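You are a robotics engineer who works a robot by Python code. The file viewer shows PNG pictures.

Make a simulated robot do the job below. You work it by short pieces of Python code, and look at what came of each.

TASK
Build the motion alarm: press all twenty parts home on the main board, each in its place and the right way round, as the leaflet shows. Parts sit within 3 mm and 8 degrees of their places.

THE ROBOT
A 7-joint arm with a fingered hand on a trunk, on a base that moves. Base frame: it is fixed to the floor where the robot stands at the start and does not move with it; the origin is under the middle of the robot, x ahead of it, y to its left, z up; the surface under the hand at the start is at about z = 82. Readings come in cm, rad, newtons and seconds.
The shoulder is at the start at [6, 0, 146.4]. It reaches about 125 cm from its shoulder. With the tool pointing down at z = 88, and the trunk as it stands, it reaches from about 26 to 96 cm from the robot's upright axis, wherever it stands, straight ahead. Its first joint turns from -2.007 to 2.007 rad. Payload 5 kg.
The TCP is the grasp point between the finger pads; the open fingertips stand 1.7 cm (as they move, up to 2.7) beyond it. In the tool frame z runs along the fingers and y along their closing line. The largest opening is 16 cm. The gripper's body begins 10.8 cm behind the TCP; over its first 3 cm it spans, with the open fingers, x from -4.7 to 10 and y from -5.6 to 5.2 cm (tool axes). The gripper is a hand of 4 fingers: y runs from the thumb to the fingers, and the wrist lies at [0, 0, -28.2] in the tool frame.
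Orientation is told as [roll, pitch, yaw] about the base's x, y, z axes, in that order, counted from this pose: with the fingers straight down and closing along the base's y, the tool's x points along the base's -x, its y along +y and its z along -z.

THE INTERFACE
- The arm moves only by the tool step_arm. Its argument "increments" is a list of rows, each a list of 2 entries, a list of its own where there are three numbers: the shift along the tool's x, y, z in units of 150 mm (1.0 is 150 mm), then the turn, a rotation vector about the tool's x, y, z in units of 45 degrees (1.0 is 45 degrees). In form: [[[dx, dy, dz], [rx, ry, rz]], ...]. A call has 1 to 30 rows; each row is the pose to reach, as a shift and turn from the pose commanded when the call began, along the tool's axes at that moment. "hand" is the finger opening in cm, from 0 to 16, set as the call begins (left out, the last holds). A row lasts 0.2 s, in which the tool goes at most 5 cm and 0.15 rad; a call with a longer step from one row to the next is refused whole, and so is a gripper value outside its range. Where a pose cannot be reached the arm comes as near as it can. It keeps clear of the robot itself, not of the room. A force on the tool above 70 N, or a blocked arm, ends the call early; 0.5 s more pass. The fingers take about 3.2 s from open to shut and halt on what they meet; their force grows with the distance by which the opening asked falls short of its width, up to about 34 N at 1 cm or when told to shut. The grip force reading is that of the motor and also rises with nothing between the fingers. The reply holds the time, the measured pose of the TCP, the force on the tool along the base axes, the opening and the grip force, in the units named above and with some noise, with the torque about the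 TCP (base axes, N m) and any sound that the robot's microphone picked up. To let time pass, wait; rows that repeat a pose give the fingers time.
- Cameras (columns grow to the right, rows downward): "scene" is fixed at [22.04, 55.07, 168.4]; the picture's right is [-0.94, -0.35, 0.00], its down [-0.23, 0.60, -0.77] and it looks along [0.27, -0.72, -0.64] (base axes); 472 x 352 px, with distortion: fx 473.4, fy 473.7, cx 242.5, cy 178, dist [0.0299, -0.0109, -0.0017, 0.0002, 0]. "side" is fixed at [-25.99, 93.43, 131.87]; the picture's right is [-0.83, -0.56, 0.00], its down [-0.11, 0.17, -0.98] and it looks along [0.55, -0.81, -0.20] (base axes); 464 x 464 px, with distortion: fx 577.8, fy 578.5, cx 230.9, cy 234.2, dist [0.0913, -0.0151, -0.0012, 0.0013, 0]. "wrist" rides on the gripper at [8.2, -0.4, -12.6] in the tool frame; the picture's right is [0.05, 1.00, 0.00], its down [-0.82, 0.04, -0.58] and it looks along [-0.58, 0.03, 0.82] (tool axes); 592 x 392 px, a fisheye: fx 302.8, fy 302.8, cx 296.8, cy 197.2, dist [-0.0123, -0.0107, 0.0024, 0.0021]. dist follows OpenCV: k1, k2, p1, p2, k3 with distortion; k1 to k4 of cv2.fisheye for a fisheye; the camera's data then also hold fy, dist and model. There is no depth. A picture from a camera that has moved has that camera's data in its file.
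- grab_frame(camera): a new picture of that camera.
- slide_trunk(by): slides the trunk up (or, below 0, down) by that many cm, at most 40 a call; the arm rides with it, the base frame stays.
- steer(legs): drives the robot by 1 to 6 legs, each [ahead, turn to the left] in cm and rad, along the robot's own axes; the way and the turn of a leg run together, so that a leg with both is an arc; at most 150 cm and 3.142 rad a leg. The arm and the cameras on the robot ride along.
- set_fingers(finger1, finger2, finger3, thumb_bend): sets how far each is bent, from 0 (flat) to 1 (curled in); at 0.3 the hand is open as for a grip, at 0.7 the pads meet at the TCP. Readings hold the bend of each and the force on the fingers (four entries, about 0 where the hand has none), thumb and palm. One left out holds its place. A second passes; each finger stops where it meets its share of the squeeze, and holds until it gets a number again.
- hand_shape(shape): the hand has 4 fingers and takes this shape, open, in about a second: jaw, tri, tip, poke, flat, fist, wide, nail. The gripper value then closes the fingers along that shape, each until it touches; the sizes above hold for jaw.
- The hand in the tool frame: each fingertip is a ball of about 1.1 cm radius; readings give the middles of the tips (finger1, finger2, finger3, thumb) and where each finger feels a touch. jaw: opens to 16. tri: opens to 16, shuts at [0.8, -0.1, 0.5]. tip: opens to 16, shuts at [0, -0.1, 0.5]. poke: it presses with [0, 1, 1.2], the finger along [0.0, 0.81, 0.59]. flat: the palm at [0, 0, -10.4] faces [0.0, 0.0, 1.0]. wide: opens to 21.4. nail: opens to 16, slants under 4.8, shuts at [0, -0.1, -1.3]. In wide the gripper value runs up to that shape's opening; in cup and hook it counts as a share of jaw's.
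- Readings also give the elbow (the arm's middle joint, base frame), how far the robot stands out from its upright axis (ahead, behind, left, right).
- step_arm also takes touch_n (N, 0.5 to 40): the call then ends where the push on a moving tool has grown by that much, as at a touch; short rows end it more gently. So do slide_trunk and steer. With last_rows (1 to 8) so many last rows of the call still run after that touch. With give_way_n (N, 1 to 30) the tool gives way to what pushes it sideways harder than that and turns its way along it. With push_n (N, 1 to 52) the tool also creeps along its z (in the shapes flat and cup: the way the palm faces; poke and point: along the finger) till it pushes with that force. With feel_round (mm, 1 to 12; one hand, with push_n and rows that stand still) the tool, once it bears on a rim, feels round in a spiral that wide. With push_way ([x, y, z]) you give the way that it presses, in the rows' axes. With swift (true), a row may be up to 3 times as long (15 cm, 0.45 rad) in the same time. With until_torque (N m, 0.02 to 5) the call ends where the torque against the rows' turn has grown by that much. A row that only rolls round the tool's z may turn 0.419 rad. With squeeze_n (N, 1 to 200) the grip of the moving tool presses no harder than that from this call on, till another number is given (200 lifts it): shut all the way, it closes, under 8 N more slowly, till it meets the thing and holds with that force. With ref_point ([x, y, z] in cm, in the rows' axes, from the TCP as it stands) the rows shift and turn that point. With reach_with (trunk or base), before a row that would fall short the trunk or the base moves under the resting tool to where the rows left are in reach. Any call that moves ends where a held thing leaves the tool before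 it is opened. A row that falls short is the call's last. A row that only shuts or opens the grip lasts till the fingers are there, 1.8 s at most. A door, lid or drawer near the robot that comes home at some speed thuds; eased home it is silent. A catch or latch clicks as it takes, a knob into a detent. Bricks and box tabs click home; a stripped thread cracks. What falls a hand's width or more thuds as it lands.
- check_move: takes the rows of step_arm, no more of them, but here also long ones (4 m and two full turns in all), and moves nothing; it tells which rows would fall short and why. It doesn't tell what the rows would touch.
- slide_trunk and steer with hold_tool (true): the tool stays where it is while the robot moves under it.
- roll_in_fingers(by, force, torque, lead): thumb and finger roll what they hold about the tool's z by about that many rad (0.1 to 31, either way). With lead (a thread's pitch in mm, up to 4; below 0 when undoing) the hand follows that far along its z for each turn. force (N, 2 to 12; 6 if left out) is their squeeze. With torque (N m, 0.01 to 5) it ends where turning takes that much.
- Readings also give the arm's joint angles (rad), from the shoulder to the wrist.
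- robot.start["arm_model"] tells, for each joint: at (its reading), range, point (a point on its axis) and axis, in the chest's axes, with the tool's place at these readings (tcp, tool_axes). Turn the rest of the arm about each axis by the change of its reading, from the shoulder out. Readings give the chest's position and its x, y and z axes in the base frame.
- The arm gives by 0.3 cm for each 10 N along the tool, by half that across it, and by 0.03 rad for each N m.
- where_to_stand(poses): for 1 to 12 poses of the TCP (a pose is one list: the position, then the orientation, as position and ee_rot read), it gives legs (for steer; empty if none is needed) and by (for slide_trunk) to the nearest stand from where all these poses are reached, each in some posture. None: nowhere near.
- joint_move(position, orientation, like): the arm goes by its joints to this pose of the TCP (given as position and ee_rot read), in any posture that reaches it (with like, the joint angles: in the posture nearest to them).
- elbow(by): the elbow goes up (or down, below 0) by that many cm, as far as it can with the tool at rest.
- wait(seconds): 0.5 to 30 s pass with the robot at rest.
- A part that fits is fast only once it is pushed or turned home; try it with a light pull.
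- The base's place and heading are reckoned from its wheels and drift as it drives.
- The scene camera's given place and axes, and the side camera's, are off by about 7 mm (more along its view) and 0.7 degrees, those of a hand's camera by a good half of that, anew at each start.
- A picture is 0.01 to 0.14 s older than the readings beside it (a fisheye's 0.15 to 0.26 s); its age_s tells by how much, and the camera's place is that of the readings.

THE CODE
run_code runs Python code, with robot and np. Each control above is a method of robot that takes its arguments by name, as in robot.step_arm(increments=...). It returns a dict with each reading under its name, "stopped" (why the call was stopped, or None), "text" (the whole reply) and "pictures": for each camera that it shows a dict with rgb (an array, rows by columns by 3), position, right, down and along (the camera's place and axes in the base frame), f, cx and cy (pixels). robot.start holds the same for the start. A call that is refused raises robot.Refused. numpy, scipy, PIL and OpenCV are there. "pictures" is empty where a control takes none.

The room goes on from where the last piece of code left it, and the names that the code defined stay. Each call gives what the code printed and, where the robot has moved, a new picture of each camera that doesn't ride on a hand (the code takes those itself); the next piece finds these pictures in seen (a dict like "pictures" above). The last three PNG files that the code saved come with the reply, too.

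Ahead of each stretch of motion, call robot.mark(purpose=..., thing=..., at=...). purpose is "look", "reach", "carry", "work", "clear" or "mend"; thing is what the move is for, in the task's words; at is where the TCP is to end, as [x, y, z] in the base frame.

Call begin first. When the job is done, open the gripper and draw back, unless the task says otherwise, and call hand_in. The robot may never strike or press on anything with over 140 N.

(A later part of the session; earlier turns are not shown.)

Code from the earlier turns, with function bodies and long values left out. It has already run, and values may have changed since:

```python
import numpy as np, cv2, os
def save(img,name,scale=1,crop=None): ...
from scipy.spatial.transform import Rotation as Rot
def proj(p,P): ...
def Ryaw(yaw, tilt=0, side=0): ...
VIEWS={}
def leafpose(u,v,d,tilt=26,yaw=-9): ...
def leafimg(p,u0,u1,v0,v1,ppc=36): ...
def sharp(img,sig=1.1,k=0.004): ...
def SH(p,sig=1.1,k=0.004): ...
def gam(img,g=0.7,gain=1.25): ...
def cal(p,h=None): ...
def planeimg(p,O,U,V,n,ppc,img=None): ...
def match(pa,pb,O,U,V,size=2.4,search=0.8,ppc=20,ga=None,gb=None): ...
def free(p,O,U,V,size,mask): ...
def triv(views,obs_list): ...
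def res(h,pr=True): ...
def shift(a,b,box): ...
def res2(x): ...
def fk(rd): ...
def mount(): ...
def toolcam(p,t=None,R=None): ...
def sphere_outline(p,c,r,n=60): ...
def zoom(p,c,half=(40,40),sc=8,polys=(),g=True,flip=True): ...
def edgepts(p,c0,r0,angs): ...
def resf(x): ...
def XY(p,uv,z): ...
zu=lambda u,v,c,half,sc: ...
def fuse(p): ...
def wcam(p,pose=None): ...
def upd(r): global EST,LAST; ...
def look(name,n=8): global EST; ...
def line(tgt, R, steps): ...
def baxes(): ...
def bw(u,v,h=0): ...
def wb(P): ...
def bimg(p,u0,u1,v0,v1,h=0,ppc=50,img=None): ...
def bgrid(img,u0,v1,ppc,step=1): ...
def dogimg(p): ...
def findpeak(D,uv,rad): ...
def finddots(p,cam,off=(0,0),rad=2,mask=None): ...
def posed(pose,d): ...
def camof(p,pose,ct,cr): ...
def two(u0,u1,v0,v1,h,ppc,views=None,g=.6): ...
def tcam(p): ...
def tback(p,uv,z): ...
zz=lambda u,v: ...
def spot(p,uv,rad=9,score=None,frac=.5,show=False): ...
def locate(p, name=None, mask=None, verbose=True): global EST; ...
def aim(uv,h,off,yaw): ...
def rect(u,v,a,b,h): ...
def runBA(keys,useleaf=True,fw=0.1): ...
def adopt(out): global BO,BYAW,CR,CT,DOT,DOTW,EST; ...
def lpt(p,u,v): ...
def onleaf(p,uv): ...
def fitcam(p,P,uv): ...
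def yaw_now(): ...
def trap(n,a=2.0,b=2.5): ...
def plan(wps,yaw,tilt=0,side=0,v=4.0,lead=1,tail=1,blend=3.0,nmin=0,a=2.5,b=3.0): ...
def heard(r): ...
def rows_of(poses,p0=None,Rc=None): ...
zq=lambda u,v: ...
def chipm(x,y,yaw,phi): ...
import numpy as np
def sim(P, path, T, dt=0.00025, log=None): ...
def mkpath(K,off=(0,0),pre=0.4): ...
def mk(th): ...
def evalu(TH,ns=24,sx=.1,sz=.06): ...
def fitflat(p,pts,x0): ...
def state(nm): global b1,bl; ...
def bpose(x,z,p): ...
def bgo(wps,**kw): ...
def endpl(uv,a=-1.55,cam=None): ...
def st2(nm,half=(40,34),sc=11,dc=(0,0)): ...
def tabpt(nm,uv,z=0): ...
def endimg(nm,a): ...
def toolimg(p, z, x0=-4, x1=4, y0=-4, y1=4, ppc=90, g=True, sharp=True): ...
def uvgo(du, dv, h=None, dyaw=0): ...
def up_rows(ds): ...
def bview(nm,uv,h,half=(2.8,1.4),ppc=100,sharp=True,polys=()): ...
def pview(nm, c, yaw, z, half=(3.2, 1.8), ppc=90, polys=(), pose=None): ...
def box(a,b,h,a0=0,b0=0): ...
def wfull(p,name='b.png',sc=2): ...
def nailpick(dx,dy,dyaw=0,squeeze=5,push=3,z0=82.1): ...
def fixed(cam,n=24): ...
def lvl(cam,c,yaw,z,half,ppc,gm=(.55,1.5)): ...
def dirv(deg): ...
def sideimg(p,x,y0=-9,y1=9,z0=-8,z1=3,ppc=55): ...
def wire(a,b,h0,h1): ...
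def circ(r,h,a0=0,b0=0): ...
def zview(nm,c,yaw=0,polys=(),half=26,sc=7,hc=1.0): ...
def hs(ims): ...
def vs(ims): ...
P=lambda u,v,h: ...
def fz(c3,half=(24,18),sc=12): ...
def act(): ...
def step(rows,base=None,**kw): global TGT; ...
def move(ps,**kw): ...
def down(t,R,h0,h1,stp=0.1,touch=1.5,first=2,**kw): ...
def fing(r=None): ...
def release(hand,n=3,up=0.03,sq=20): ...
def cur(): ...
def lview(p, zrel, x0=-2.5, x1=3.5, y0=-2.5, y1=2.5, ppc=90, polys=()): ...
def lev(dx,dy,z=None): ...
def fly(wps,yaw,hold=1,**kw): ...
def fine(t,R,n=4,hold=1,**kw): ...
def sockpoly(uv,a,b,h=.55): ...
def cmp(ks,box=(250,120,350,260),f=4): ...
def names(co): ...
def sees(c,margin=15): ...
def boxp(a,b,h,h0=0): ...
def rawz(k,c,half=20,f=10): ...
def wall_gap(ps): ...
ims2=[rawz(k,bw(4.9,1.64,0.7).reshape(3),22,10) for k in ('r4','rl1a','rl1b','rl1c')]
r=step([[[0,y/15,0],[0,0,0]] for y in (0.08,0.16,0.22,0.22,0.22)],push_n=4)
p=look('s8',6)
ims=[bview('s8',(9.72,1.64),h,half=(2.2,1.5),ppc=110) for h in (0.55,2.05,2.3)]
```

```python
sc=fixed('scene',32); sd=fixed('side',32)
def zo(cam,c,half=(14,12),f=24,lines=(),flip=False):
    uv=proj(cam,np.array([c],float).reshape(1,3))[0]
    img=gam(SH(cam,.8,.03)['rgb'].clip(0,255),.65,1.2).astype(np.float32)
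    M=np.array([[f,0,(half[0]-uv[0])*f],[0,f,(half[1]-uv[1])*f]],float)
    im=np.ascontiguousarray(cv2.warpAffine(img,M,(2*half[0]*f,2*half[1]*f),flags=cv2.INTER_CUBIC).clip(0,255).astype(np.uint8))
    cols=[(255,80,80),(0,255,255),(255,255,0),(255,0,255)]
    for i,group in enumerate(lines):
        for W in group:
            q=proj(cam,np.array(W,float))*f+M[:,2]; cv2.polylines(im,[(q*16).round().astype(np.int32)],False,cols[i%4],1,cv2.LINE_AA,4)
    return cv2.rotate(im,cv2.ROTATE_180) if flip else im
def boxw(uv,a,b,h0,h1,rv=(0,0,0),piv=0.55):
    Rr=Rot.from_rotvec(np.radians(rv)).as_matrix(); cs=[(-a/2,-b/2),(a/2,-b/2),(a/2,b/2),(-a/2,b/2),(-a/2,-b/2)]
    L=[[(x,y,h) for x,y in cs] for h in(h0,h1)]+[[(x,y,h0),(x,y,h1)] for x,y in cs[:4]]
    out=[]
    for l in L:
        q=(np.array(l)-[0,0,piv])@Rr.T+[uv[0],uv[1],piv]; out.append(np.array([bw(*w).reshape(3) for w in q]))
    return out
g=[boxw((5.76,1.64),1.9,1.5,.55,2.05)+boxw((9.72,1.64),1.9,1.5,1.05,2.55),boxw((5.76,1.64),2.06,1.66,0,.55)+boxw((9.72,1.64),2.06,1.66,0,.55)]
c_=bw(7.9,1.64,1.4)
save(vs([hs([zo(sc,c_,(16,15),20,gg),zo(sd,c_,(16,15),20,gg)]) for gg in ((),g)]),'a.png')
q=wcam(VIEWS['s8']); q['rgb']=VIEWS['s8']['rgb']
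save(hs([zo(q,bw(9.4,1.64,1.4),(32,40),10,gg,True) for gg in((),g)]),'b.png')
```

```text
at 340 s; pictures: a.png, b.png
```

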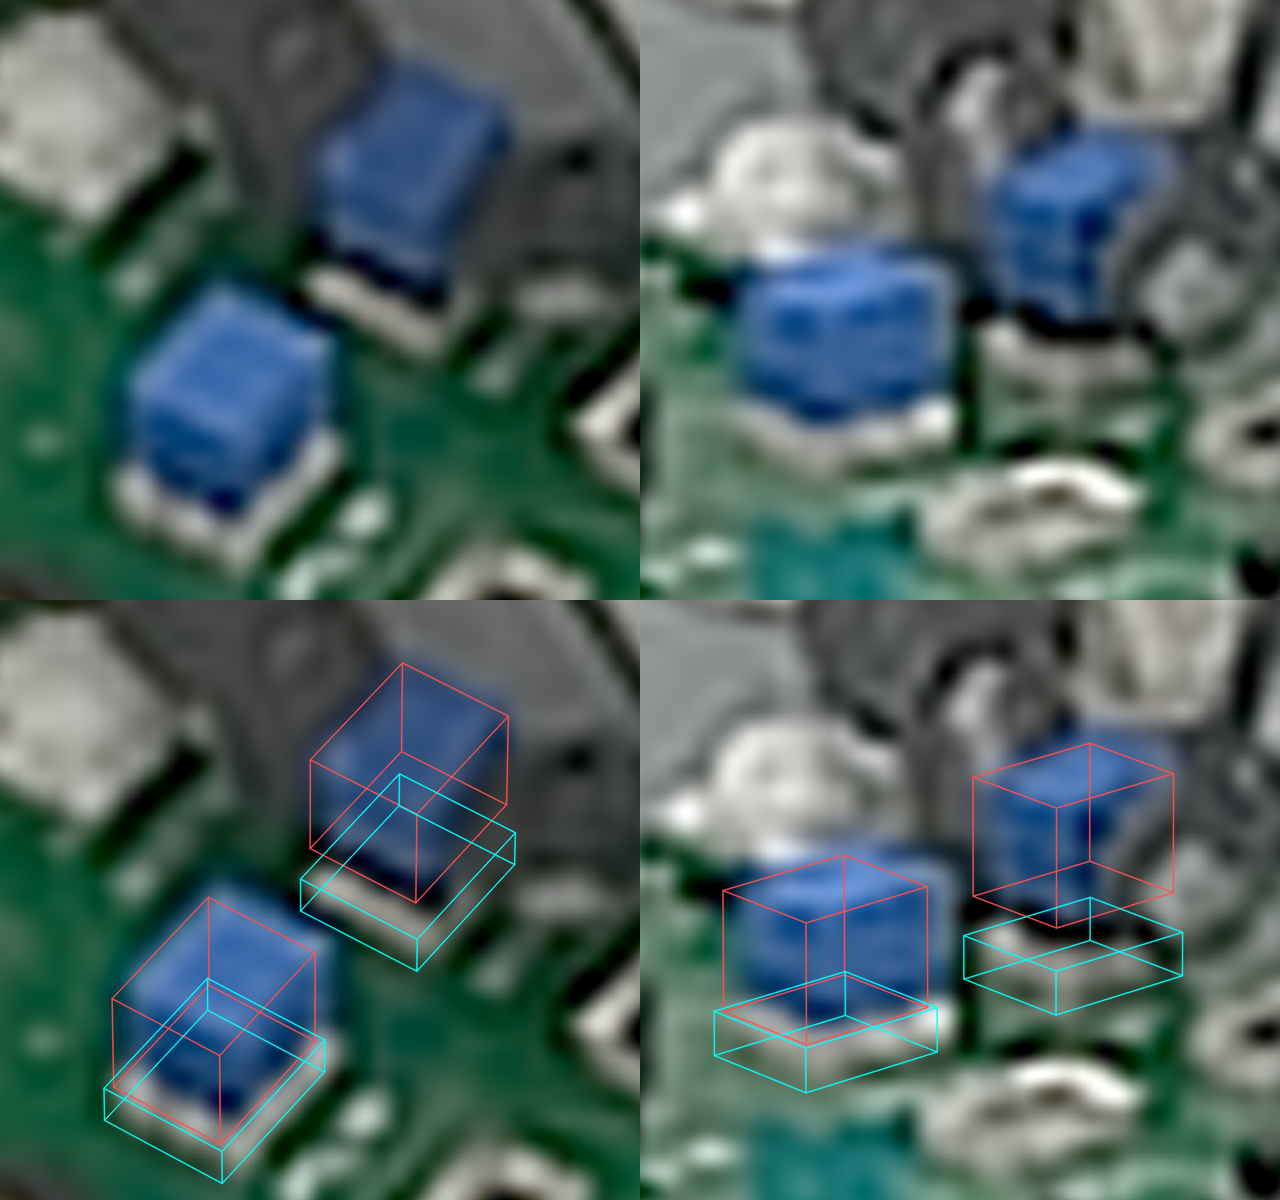

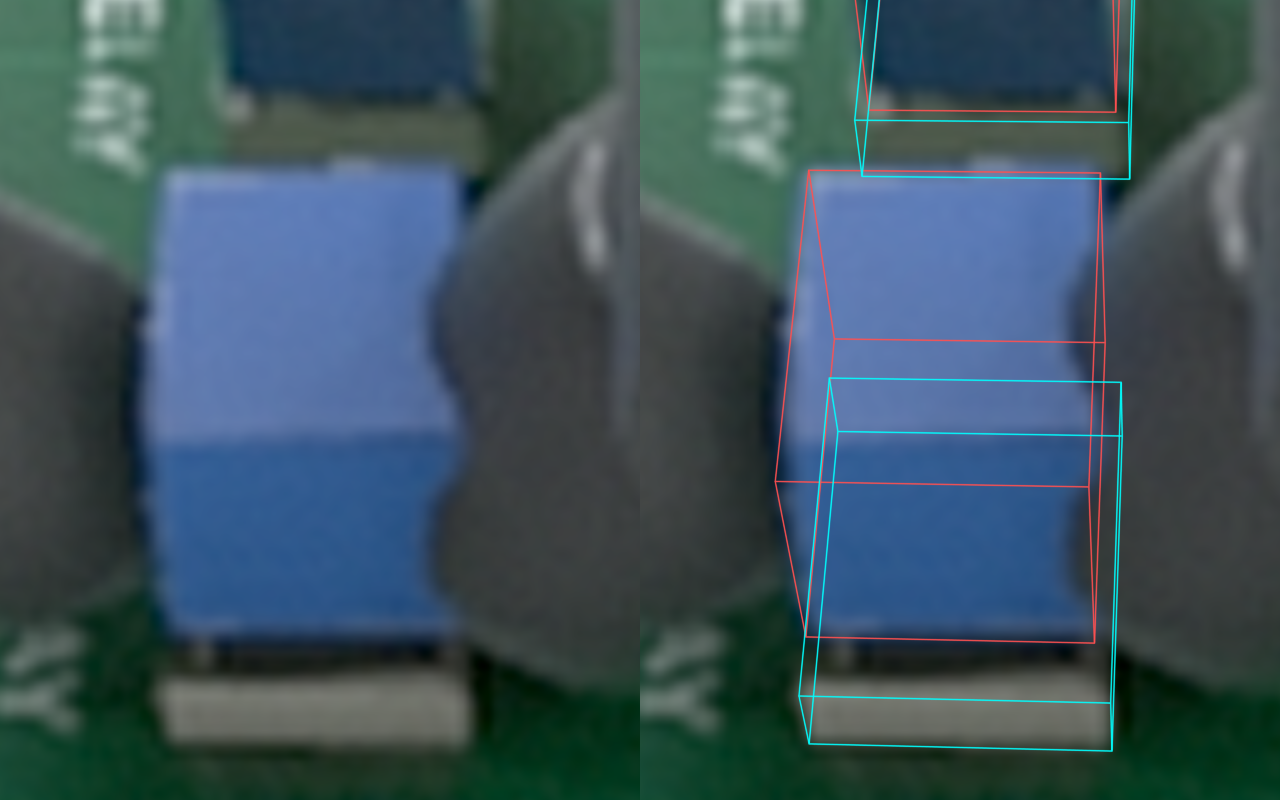

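```python
pa,Ra=cur(); piv=pa+Ra@[0,0,0.45]
Rq=Ryaw(73.3,8.5,3); 
uu=bw(1,0,0).reshape(3)-bw(0,0,0).reshape(3); vv=bw(0,1,0).reshape(3)-bw(0,0,0).reshape(3)
robot.mark(purpose="mend", thing="second relay", at=[float(x) for x in pa])
def rslerp(Ra,Rb,x): return Rot.from_rotvec(Rot.from_matrix(Rb@Ra.T).as_rotvec()*x).as_matrix()@Ra
ps=[]
for x,dz in ((0,0.25),(0.35,0.4),(0.75,0.4),(1,0.4),(1,0.4)):
    R_=rslerp(Ra,Rq,x); ps.append((piv+[0,0,dz]+0.03*x*uu-R_@[0,0,0.45],R_))
r=move(ps); fing()
p=look('s9',8); locate(p)
def wq(k): q=wcam(VIEWS[k]); q['rgb']=VIEWS[k]['rgb']; return q
g=[boxw((9.72,1.64),1.9,1.5,1.25,2.75),boxw((9.72,1.64),2.06,1.66,0,.55)]
save(hs([zo(wq('s9'),bw(9.4,1.64,1.4),(32,40),10,gg,True) for gg in((),g)]),'b.png')
sc=fixed('scene',32); sd=fixed('side',32)
g=[boxw((5.76,1.64),1.9,1.5,.55,2.05)+g[0],boxw((5.76,1.64),2.06,1.66,0,.55)+g[1]]
def shifted(c,dx,dy): c=dict(c); c['cx']+=dx; c['cy']+=dy; return c
save(hs([zo(shifted(sc,.85,-.5),c_,(16,15),20,g),zo(shifted(sd,.95,-.65),c_,(16,15),20,g)]),'a.png')
```

```text
t 341.0 pos [47.29, -18.59, 85.89] rpy [ 3.  -8.9 73. ] F [-0.5, 0.4, 0.1] T [-0.02, 0.03, 0.01] w 1.1 g 5.1 stop None
[[3.0, 9.66, 0.33], [0.05, 1.47, 0.62], [-2.96, 9.73, 0.3], [0.02, -1.76, 0.4]] [0.0, 4.0, 0.0, 0.1, 4.0, 0.0] [None, [-0.02, 0.52, 0.44], None, [0.01, -1.02, 0.39]]
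located with 13 dots, err 0.32 shift [ 0.25  0.35 -0.01] [-0.0022 -0.0012  0.0005] tcp uvh [9.79 1.48 2.15] rpy [ 2.93 -8.78 73.02]
at 341 s; pictures: scene, side, b.png, a.png
```

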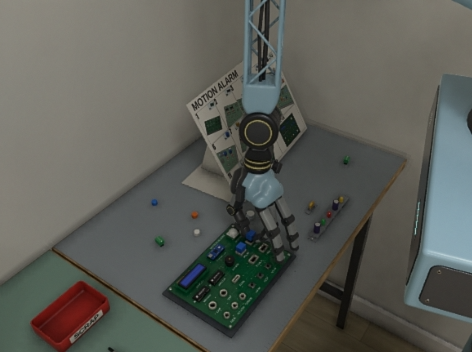

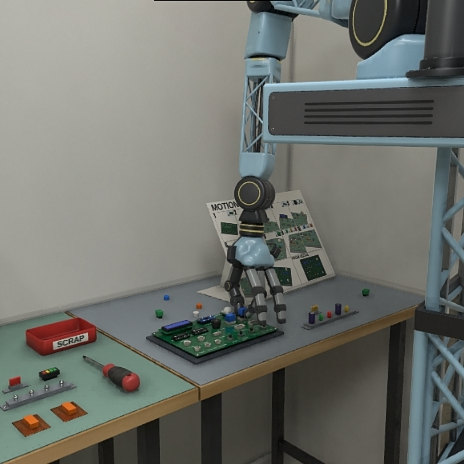

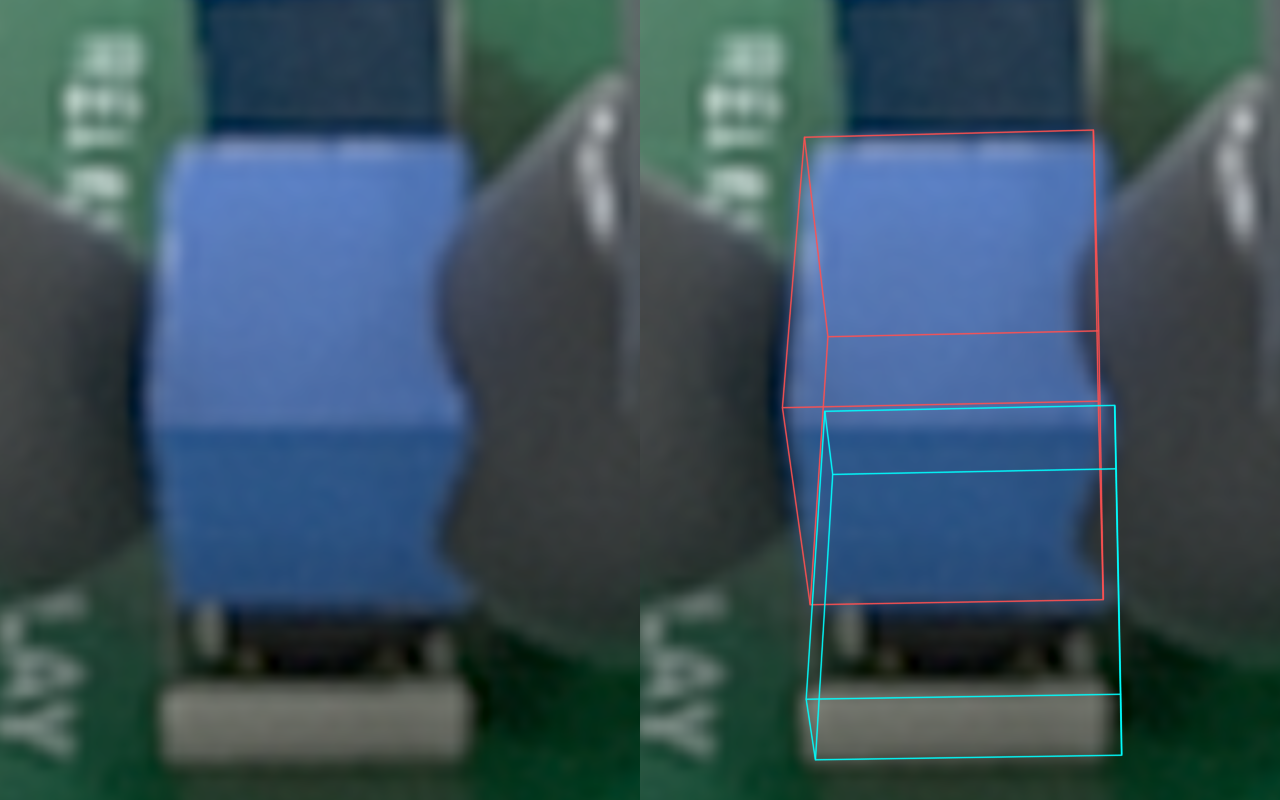

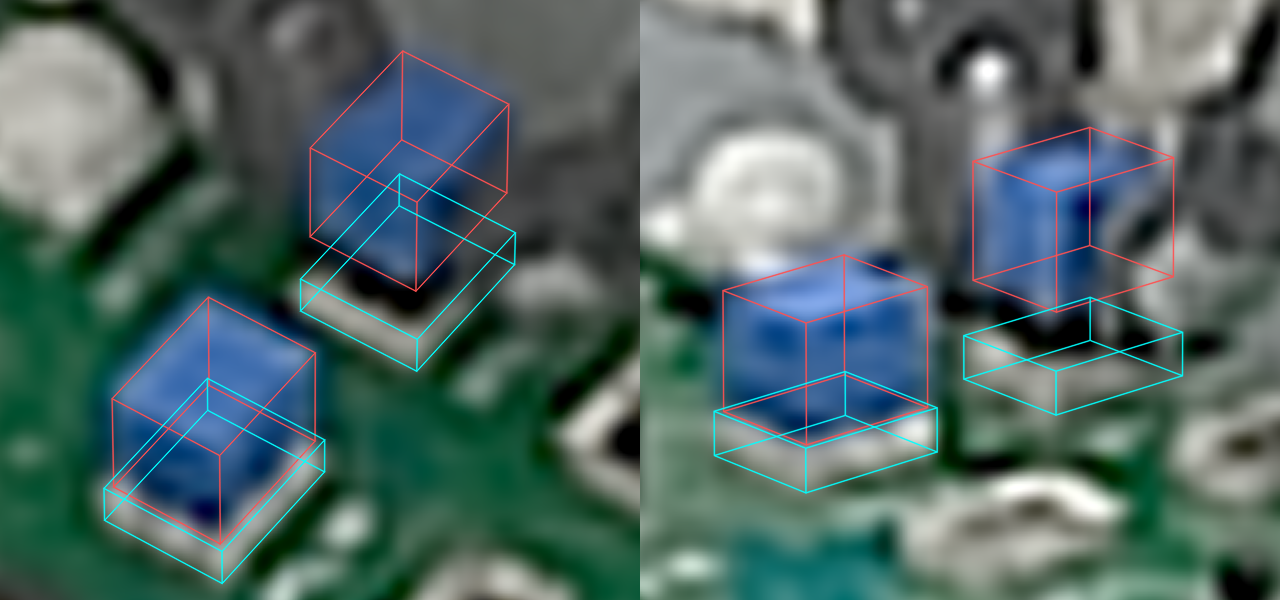

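```python
pa,Ra=cur(); tm=pa-0.06*vv
robot.mark(purpose="work", thing="second relay", at=[float(x) for x in tm-[0,0,.4]])
r=down(tm,Ra,pa[2]-0.03,pa[2]-0.75,stp=0.09,touch=4)
p=look('s10',8); locate(p)
g=[boxw((9.72,1.64),1.9,1.5,.55,2.05),boxw((9.72,1.64),2.06,1.66,0,.55)]
save(hs([zo(wq('s10'),bw(9.4,1.64,1.4),(32,40),10,gg,True) for gg in((),g)]),'b.png')
sc=shifted(fixed('scene',32),.85,-.5); sd=shifted(fixed('side',32),.95,-.65)
g=[boxw((5.76,1.64),1.9,1.5,.55,2.05)+g[0],boxw((5.76,1.64),2.06,1.66,0,.55)+g[1]]
save(hs([zo(sc,c_,(16,15),20,g),zo(sd,c_,(16,15),20,g)]),'a.png')
```

```text
t 343.2 pos [47.39, -18.51, 85.69] rpy [ 3.  -8.9 73.1] F [0.4, 0.0, 1.0] T [-0.01, -0.01, 0.0] w 1.09 g 5.8 stop stopped in row 9: the force on the tool changed by as much as was asked; the commanded pose now lies on the row's line, as far along as the tool got
[0.0, 4.1, 0.1, 0.1, 5.1, 0.0] [None, [-0.01, 0.59, 0.48], None, [0.1, -1.21, 0.68]]
located with 11 dots, err 0.26 shift [ 0.1   0.16 -0.08] [-0.0007  0.0002 -0.0005] tcp uvh [9.83 1.41 1.91] rpy [ 3.08 -8.86 73.04]
at 343 s; pictures: scene, side, b.png, a.png
```

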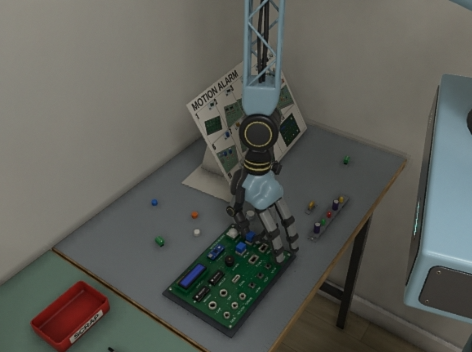

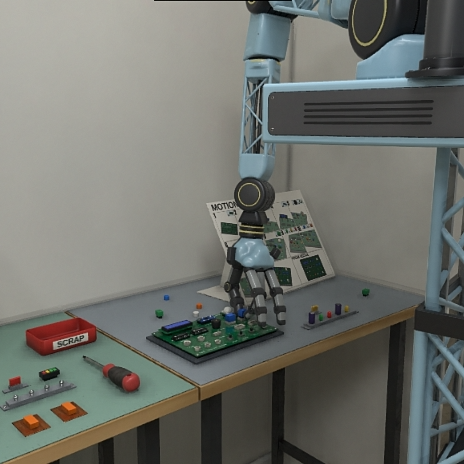

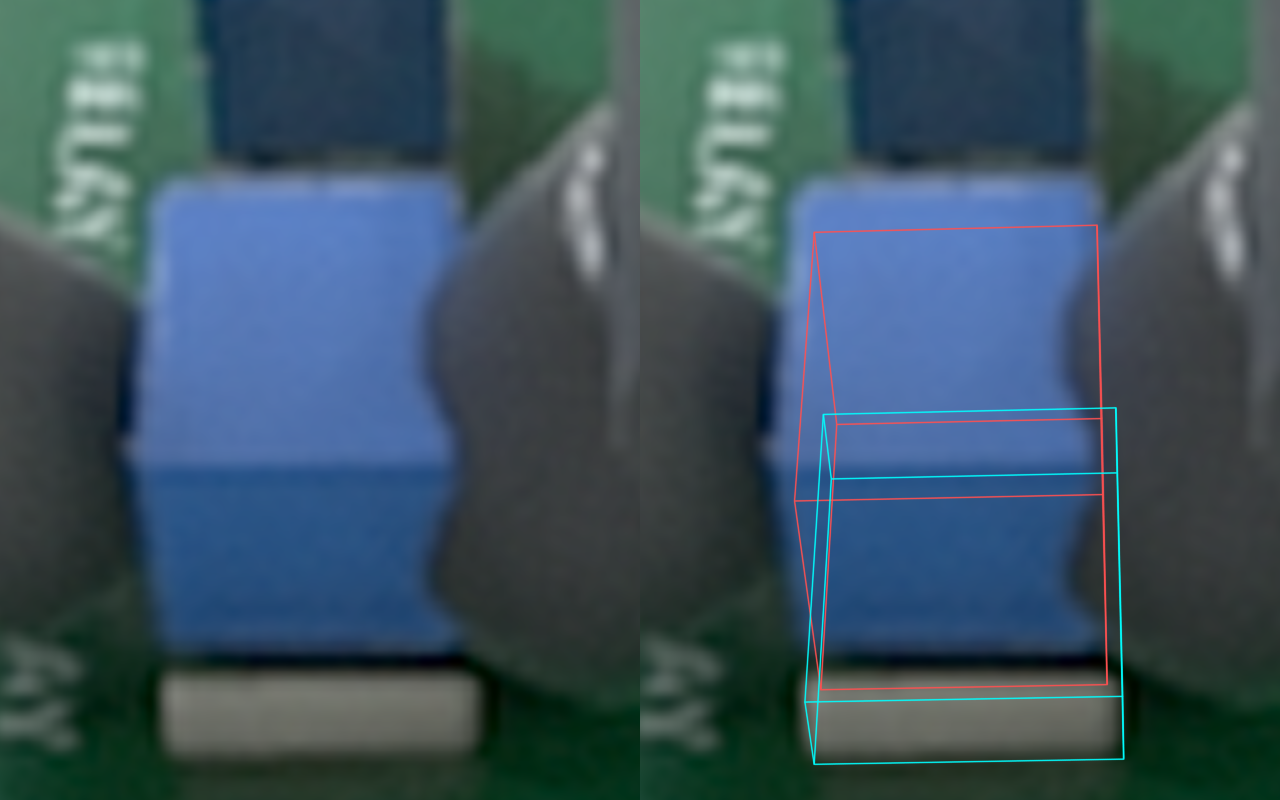

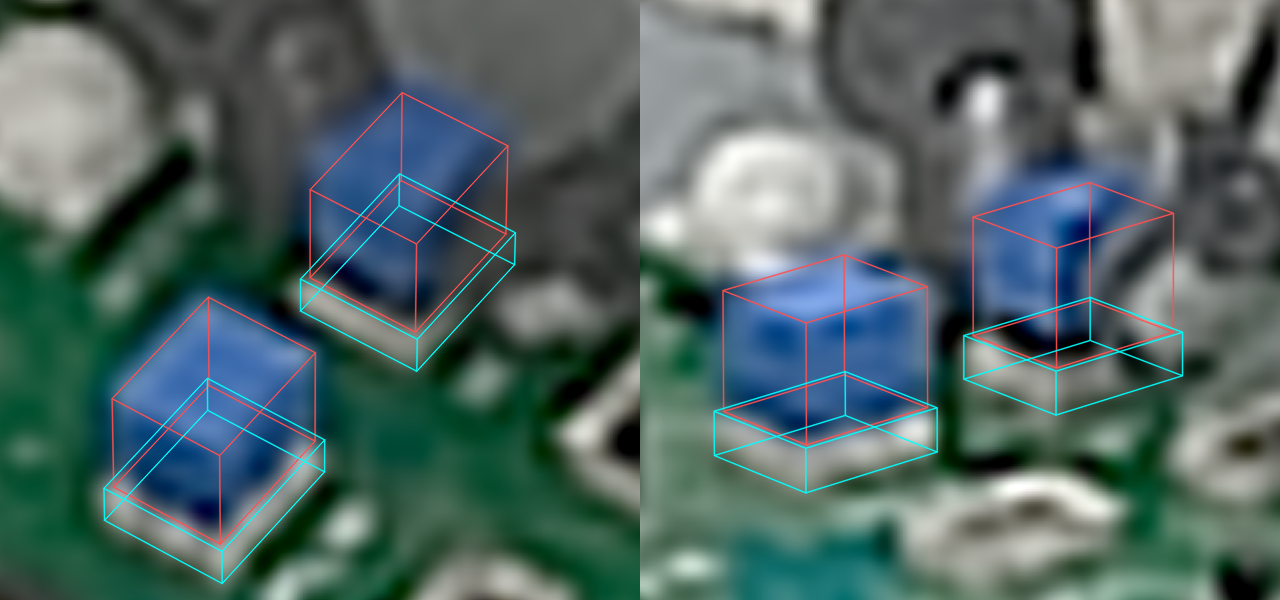

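```python
pa,Ra=cur()
r=move([(pa+0.08*vv+[0,0,d],Ra) for d in (0.1,0.12,0.15)],hand=1.95,squeeze_n=20); fing()
assert max(r['finger forces'])<1.0
r=move([(pa+0.1*vv+[0,0,d],Ra) for d in (0.5,1.3,2.1,2.5)]); fing()
p=look('s11',6); 
g=[boxw((9.72,1.64),1.9,1.5,.55,2.05),boxw((9.72,1.64),2.06,1.66,0,.55)]
locate(p); save(hs([zo(wq('s11'),bw(9.4,1.64,1.4),(32,40),10,gg,True) for gg in((),g)]),'b.png')
```

```text
t 344.2 pos [47.37, -18.46, 85.73] rpy [ 3.  -8.8 73. ] F [0.5, 0.3, -0.1] T [0.0, -0.01, 0.01] w 1.78 g 0.1 stop None
[[3.01, 9.85, 0.16], [0.09, 1.8, 0.56], [-3.02, 9.9, 0.18], [-0.02, -2.17, 0.39]] [0.0, 0.0, 0.0, 0.1, 0.0, 0.0] None
t 345.4 pos [47.44, -18.41, 88.02] rpy [ 3.  -8.8 73.1] F [0.0, 0.1, -0.2] T [0.01, -0.02, 0.0] w 1.87 g 0.0 stop None
[[3.0, 12.42, -1.47], [0.04, 2.0, 0.65], [-3.0, 12.39, -1.48], [0.03, -2.25, 0.41]] [0.0, 0.0, 0.0, 0.0, 0.0, 0.1] None
located with 15 dots, err 0.23 shift [ 0.06  0.27 -0.12] [-0.0018  0.0001  0.    ] tcp uvh [9.65 1.42 4.25] rpy [ 2.97 -8.79 73.05]
at 345 s; pictures: scene, side, b.png
```

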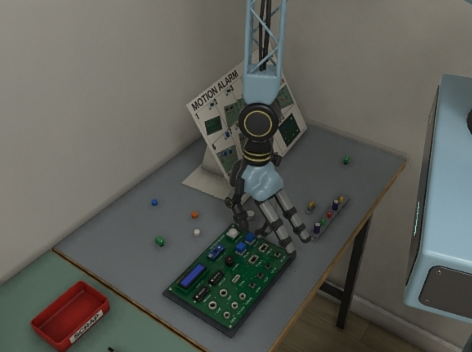

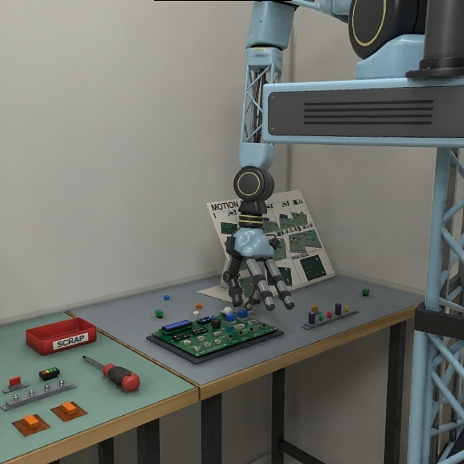

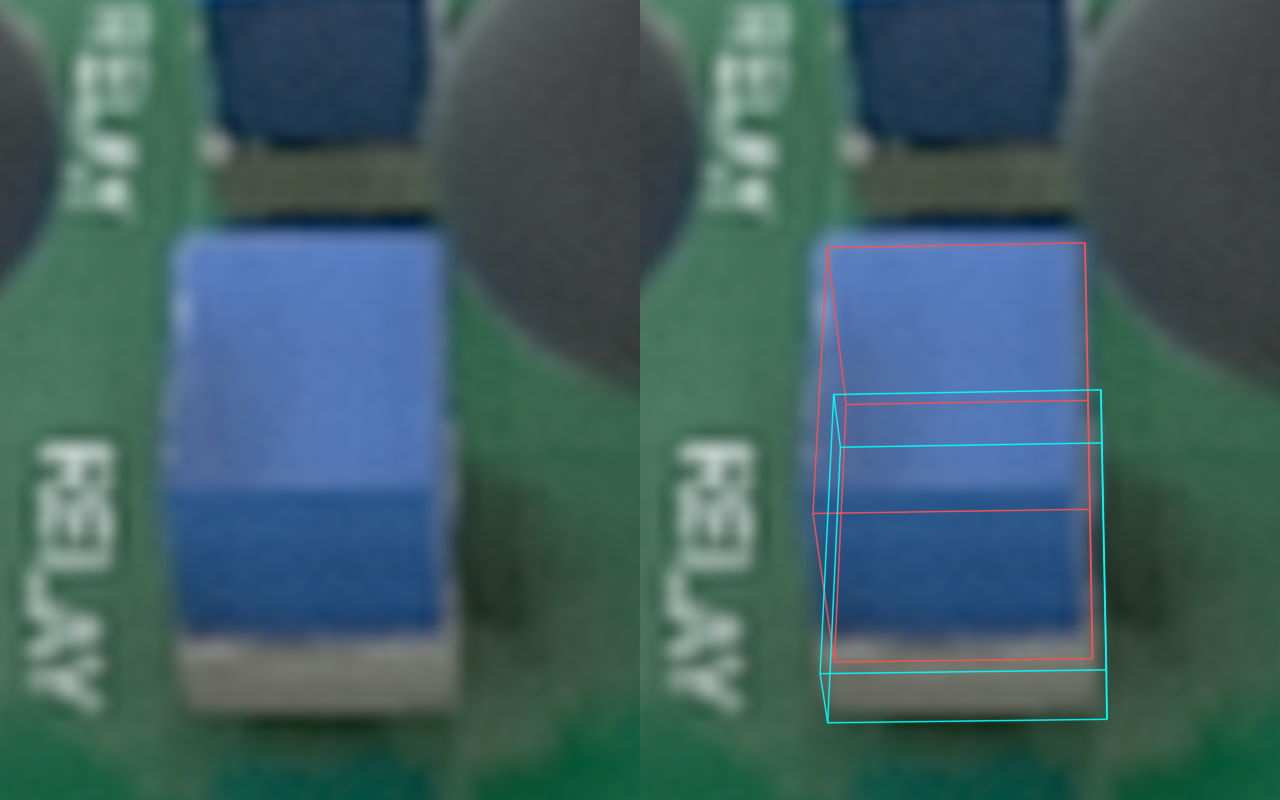

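```python
pa,Ra=cur()
r=move([(pa+0.3*uu*min(1,(i+1)/2)+[0,0,d],Ra) for i,d in enumerate((0,-0.05,-0.2,-0.35,-0.5,-0.65,-0.8,-0.95,-1.1,-1.25))],hand=0.1,touch_n=9); fing()
p=look('s12',6); locate(p); wfull(p,'b.png')
sc=shifted(fixed('scene',32),.85,-.5); sd=shifted(fixed('side',32),.95,-.65)
g=[boxw((5.76,1.64),1.9,1.5,.55,2.05)+g[0],boxw((5.76,1.64),2.06,1.66,0,.55)+g[1]]
save(hs([zo(sc,c_,(16,15),20,g),zo(sd,c_,(16,15),20,g)]),'a.png')
```

```text
>>> heard: snap
t 348.1 pos [47.18, -18.55, 87.41] rpy [ 3.1 -9.  73.3] F [-1.9, 1.5, 0.7] T [-0.01, 0.03, 0.02] w 0.01 g 20.3 stop stopped in row 10: the force on the tool changed by as much as was asked; the commanded pose now lies on the row's line, as far along as the tool got
[[2.89, 9.71, 0.29], [-0.06, 0.52, 0.63], [-2.94, 9.6, 0.38], [-0.06, -1.11, 0.24]] [0.1, 0.0, 0.1, 0.1, 0.0, 0.0] None
located with 10 dots, err 0.3 shift [ 0.09  0.23 -0.  ] [-0.0003 -0.0001 -0.002 ] tcp uvh [9.98 1.38 3.62] rpy [ 3.06 -8.93 73.08]
at 348 s; pictures: scene, side, b.png, a.png
```

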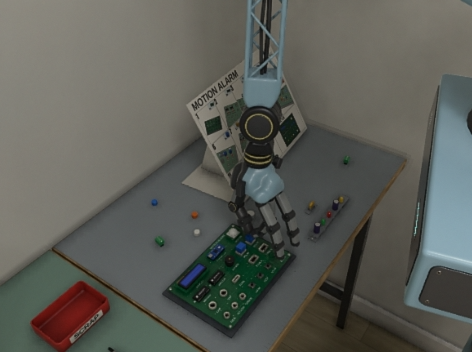

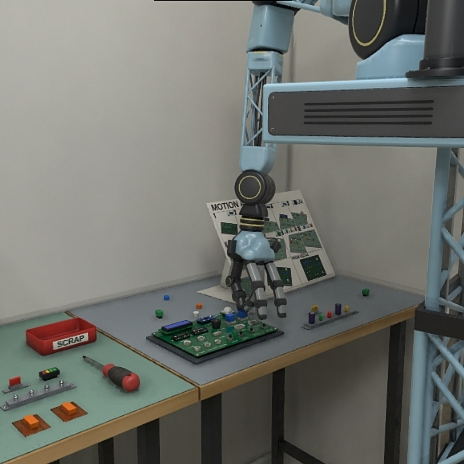

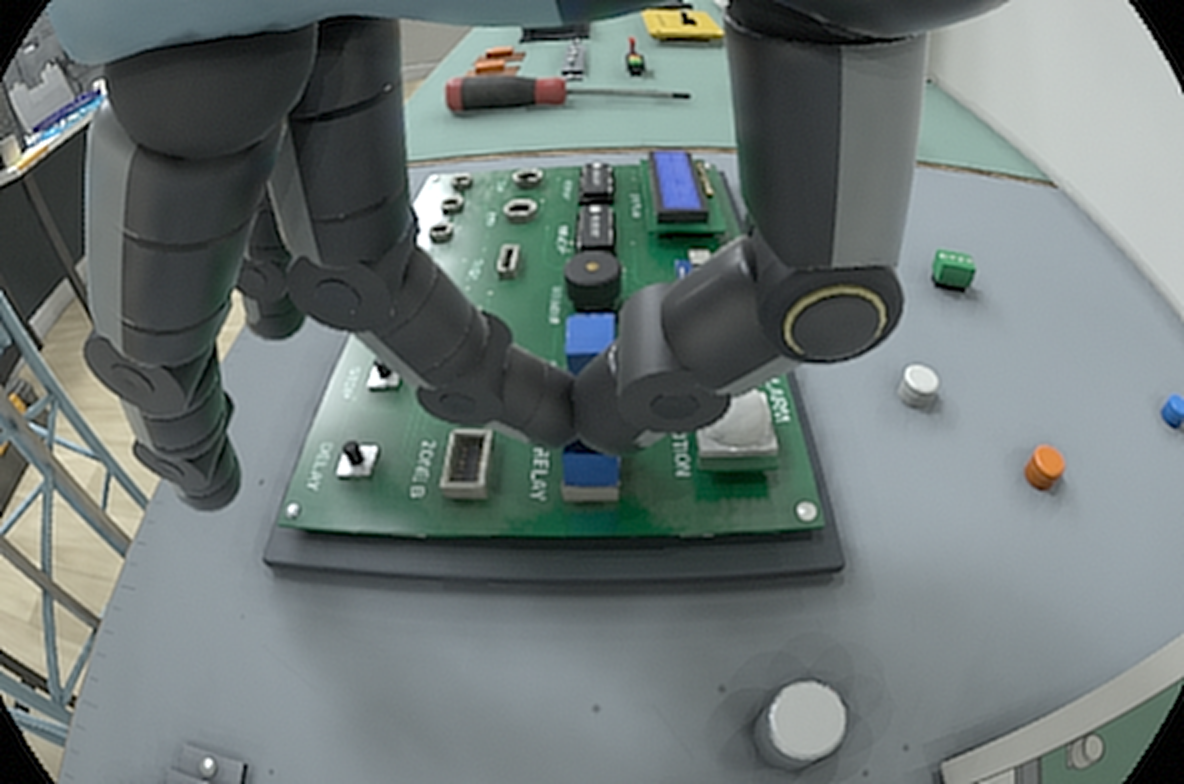

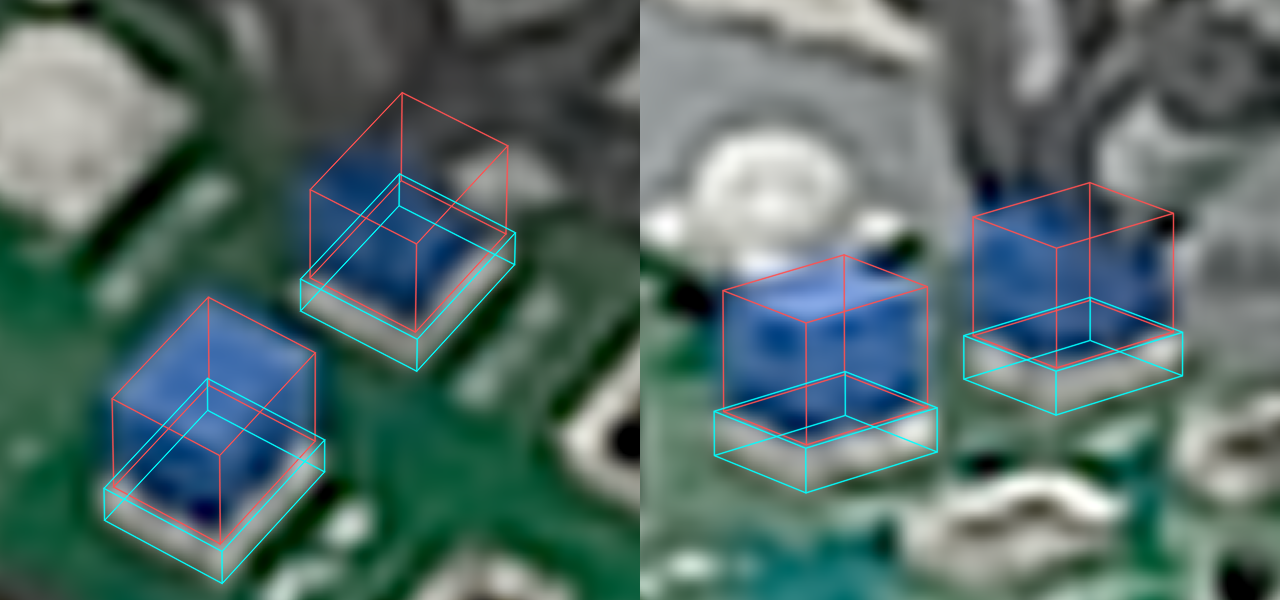

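```python
print(sees([38,-34.5,83.5])[:14]); print(sees([34,-27,83.5])[:14])
ks=[k for k,_,_ in sees([38,-34.5,83.5])[:8]]
ims=[rawz(k,[38,-34.5,83],25,7) for k in ks]
save(vs([hs(ims[:4]),hs(ims[4:])]),'a.png')
save(hs([zo(sc,[34,-33,83],(32,32),10),zo(sd,[34,-33,83],(32,32),10)]),'b.png')
```

```text
[('p1', 17, (326, 276)), ('p2', 17, (322, 268)), ('p3', 18, (325, 257)), ('p0', 19, (324, 247)), ('e1', 23, (40, 127)), ('r1', 23, (255, 300)), ('r2', 23, (255, 300)), ('r3', 23, (255, 288)), ('e0', 24, (63, 114)), ('r0', 24, (258, 278)), ('c1_down', 25, (574, 181)), ('c1_grip', 25, (570, 179)), ('c1_again', 26, (562, 170)), ('c1_lift', 26, (553, 176))]
[('p1', 16, (180, 240)), ('p2', 17, (177, 234)), ('p3', 17, (186, 222)), ('e1', 18, (91, 28)), ('p0', 18, (193, 213)), ('r1', 18, (186, 224)), ('r2', 18, (186, 224)), ('r3', 19, (190, 212)), ('e0', 20, (119, 23)), ('r0', 20, (195, 202)), ('e3', 23, (37, 76)), ('e4', 23, (42, 31)), ('board1', 29, (61, 23)), ('p4', 30, (426, 316))]
at 348 s; pictures: a.png, b.png
```

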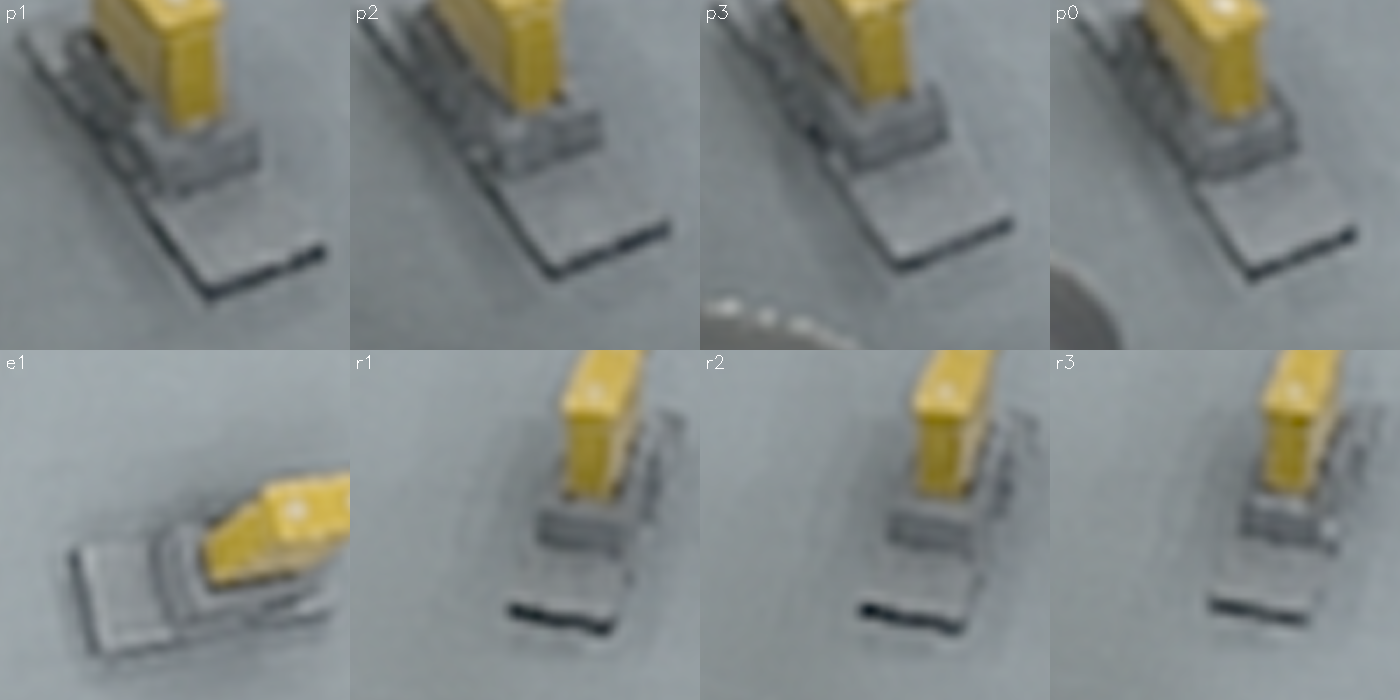

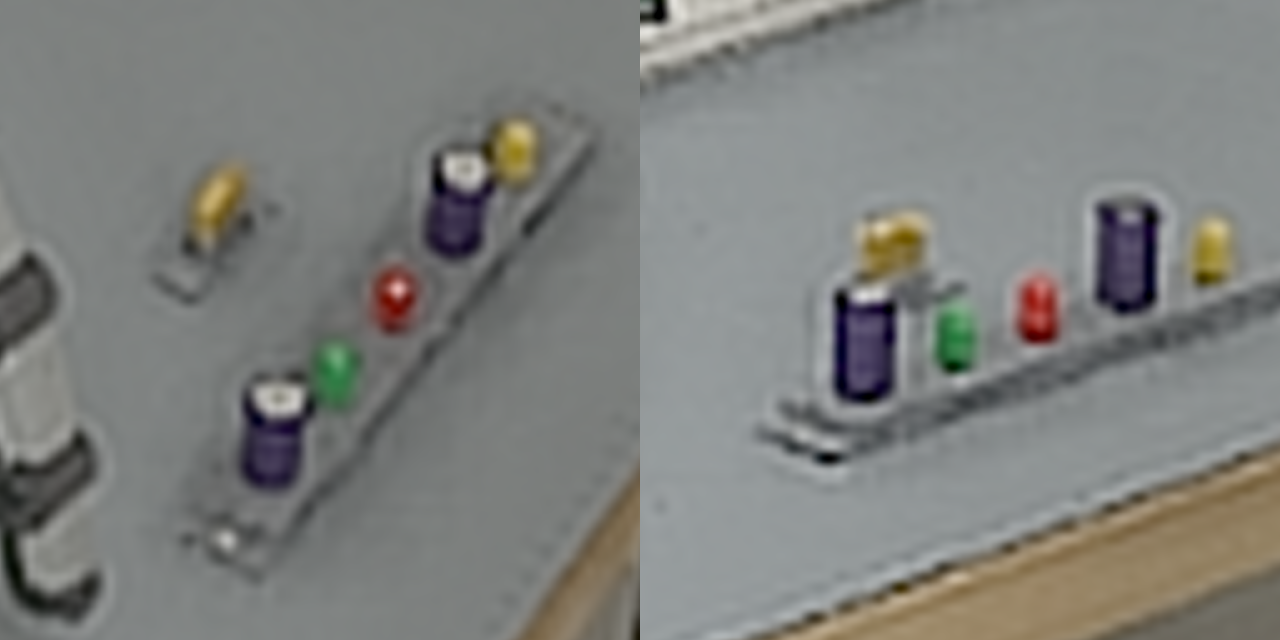

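```python
ks=['p1','p0','e1','e0','r1','r0']
CF=[38.0,-35.5,83.6]
def rawg(k,c,half=20,f=10,grid=10):
    # unflipped zoom with pixel ticks
    q=VIEWS[k]; uv=proj(wcam(q),np.array([c],float))[0].round()
    if 'sh' not in q: q['sh']=gam(SH(q,1,.02)['rgb'].clip(0,255),.6,1.2).astype(np.float32)
    M=np.array([[f,0,(half-uv[0])*f],[0,f,(half-uv[1])*f]],float)
    im=np.ascontiguousarray(cv2.warpAffine(q['sh'],M,(2*half*f,2*half*f),flags=cv2.INTER_CUBIC).clip(0,255).astype(np.uint8))
    cv2.putText(im,'%s %d,%d'%(k,uv[0]-half,uv[1]-half),(5,18),0,.6,(255,255,255),1); return im
ims=[rawg(k,CF,25,10) for k in ks]
save(vs([hs(ims[:3]),hs(ims[3:])]),'a.png')
wfull(VIEWS['r1'],'b.png'); wfull(VIEWS['p1'],'c.png')
```

```text
at 348 s; pictures: a.png, b.png, c.png
```

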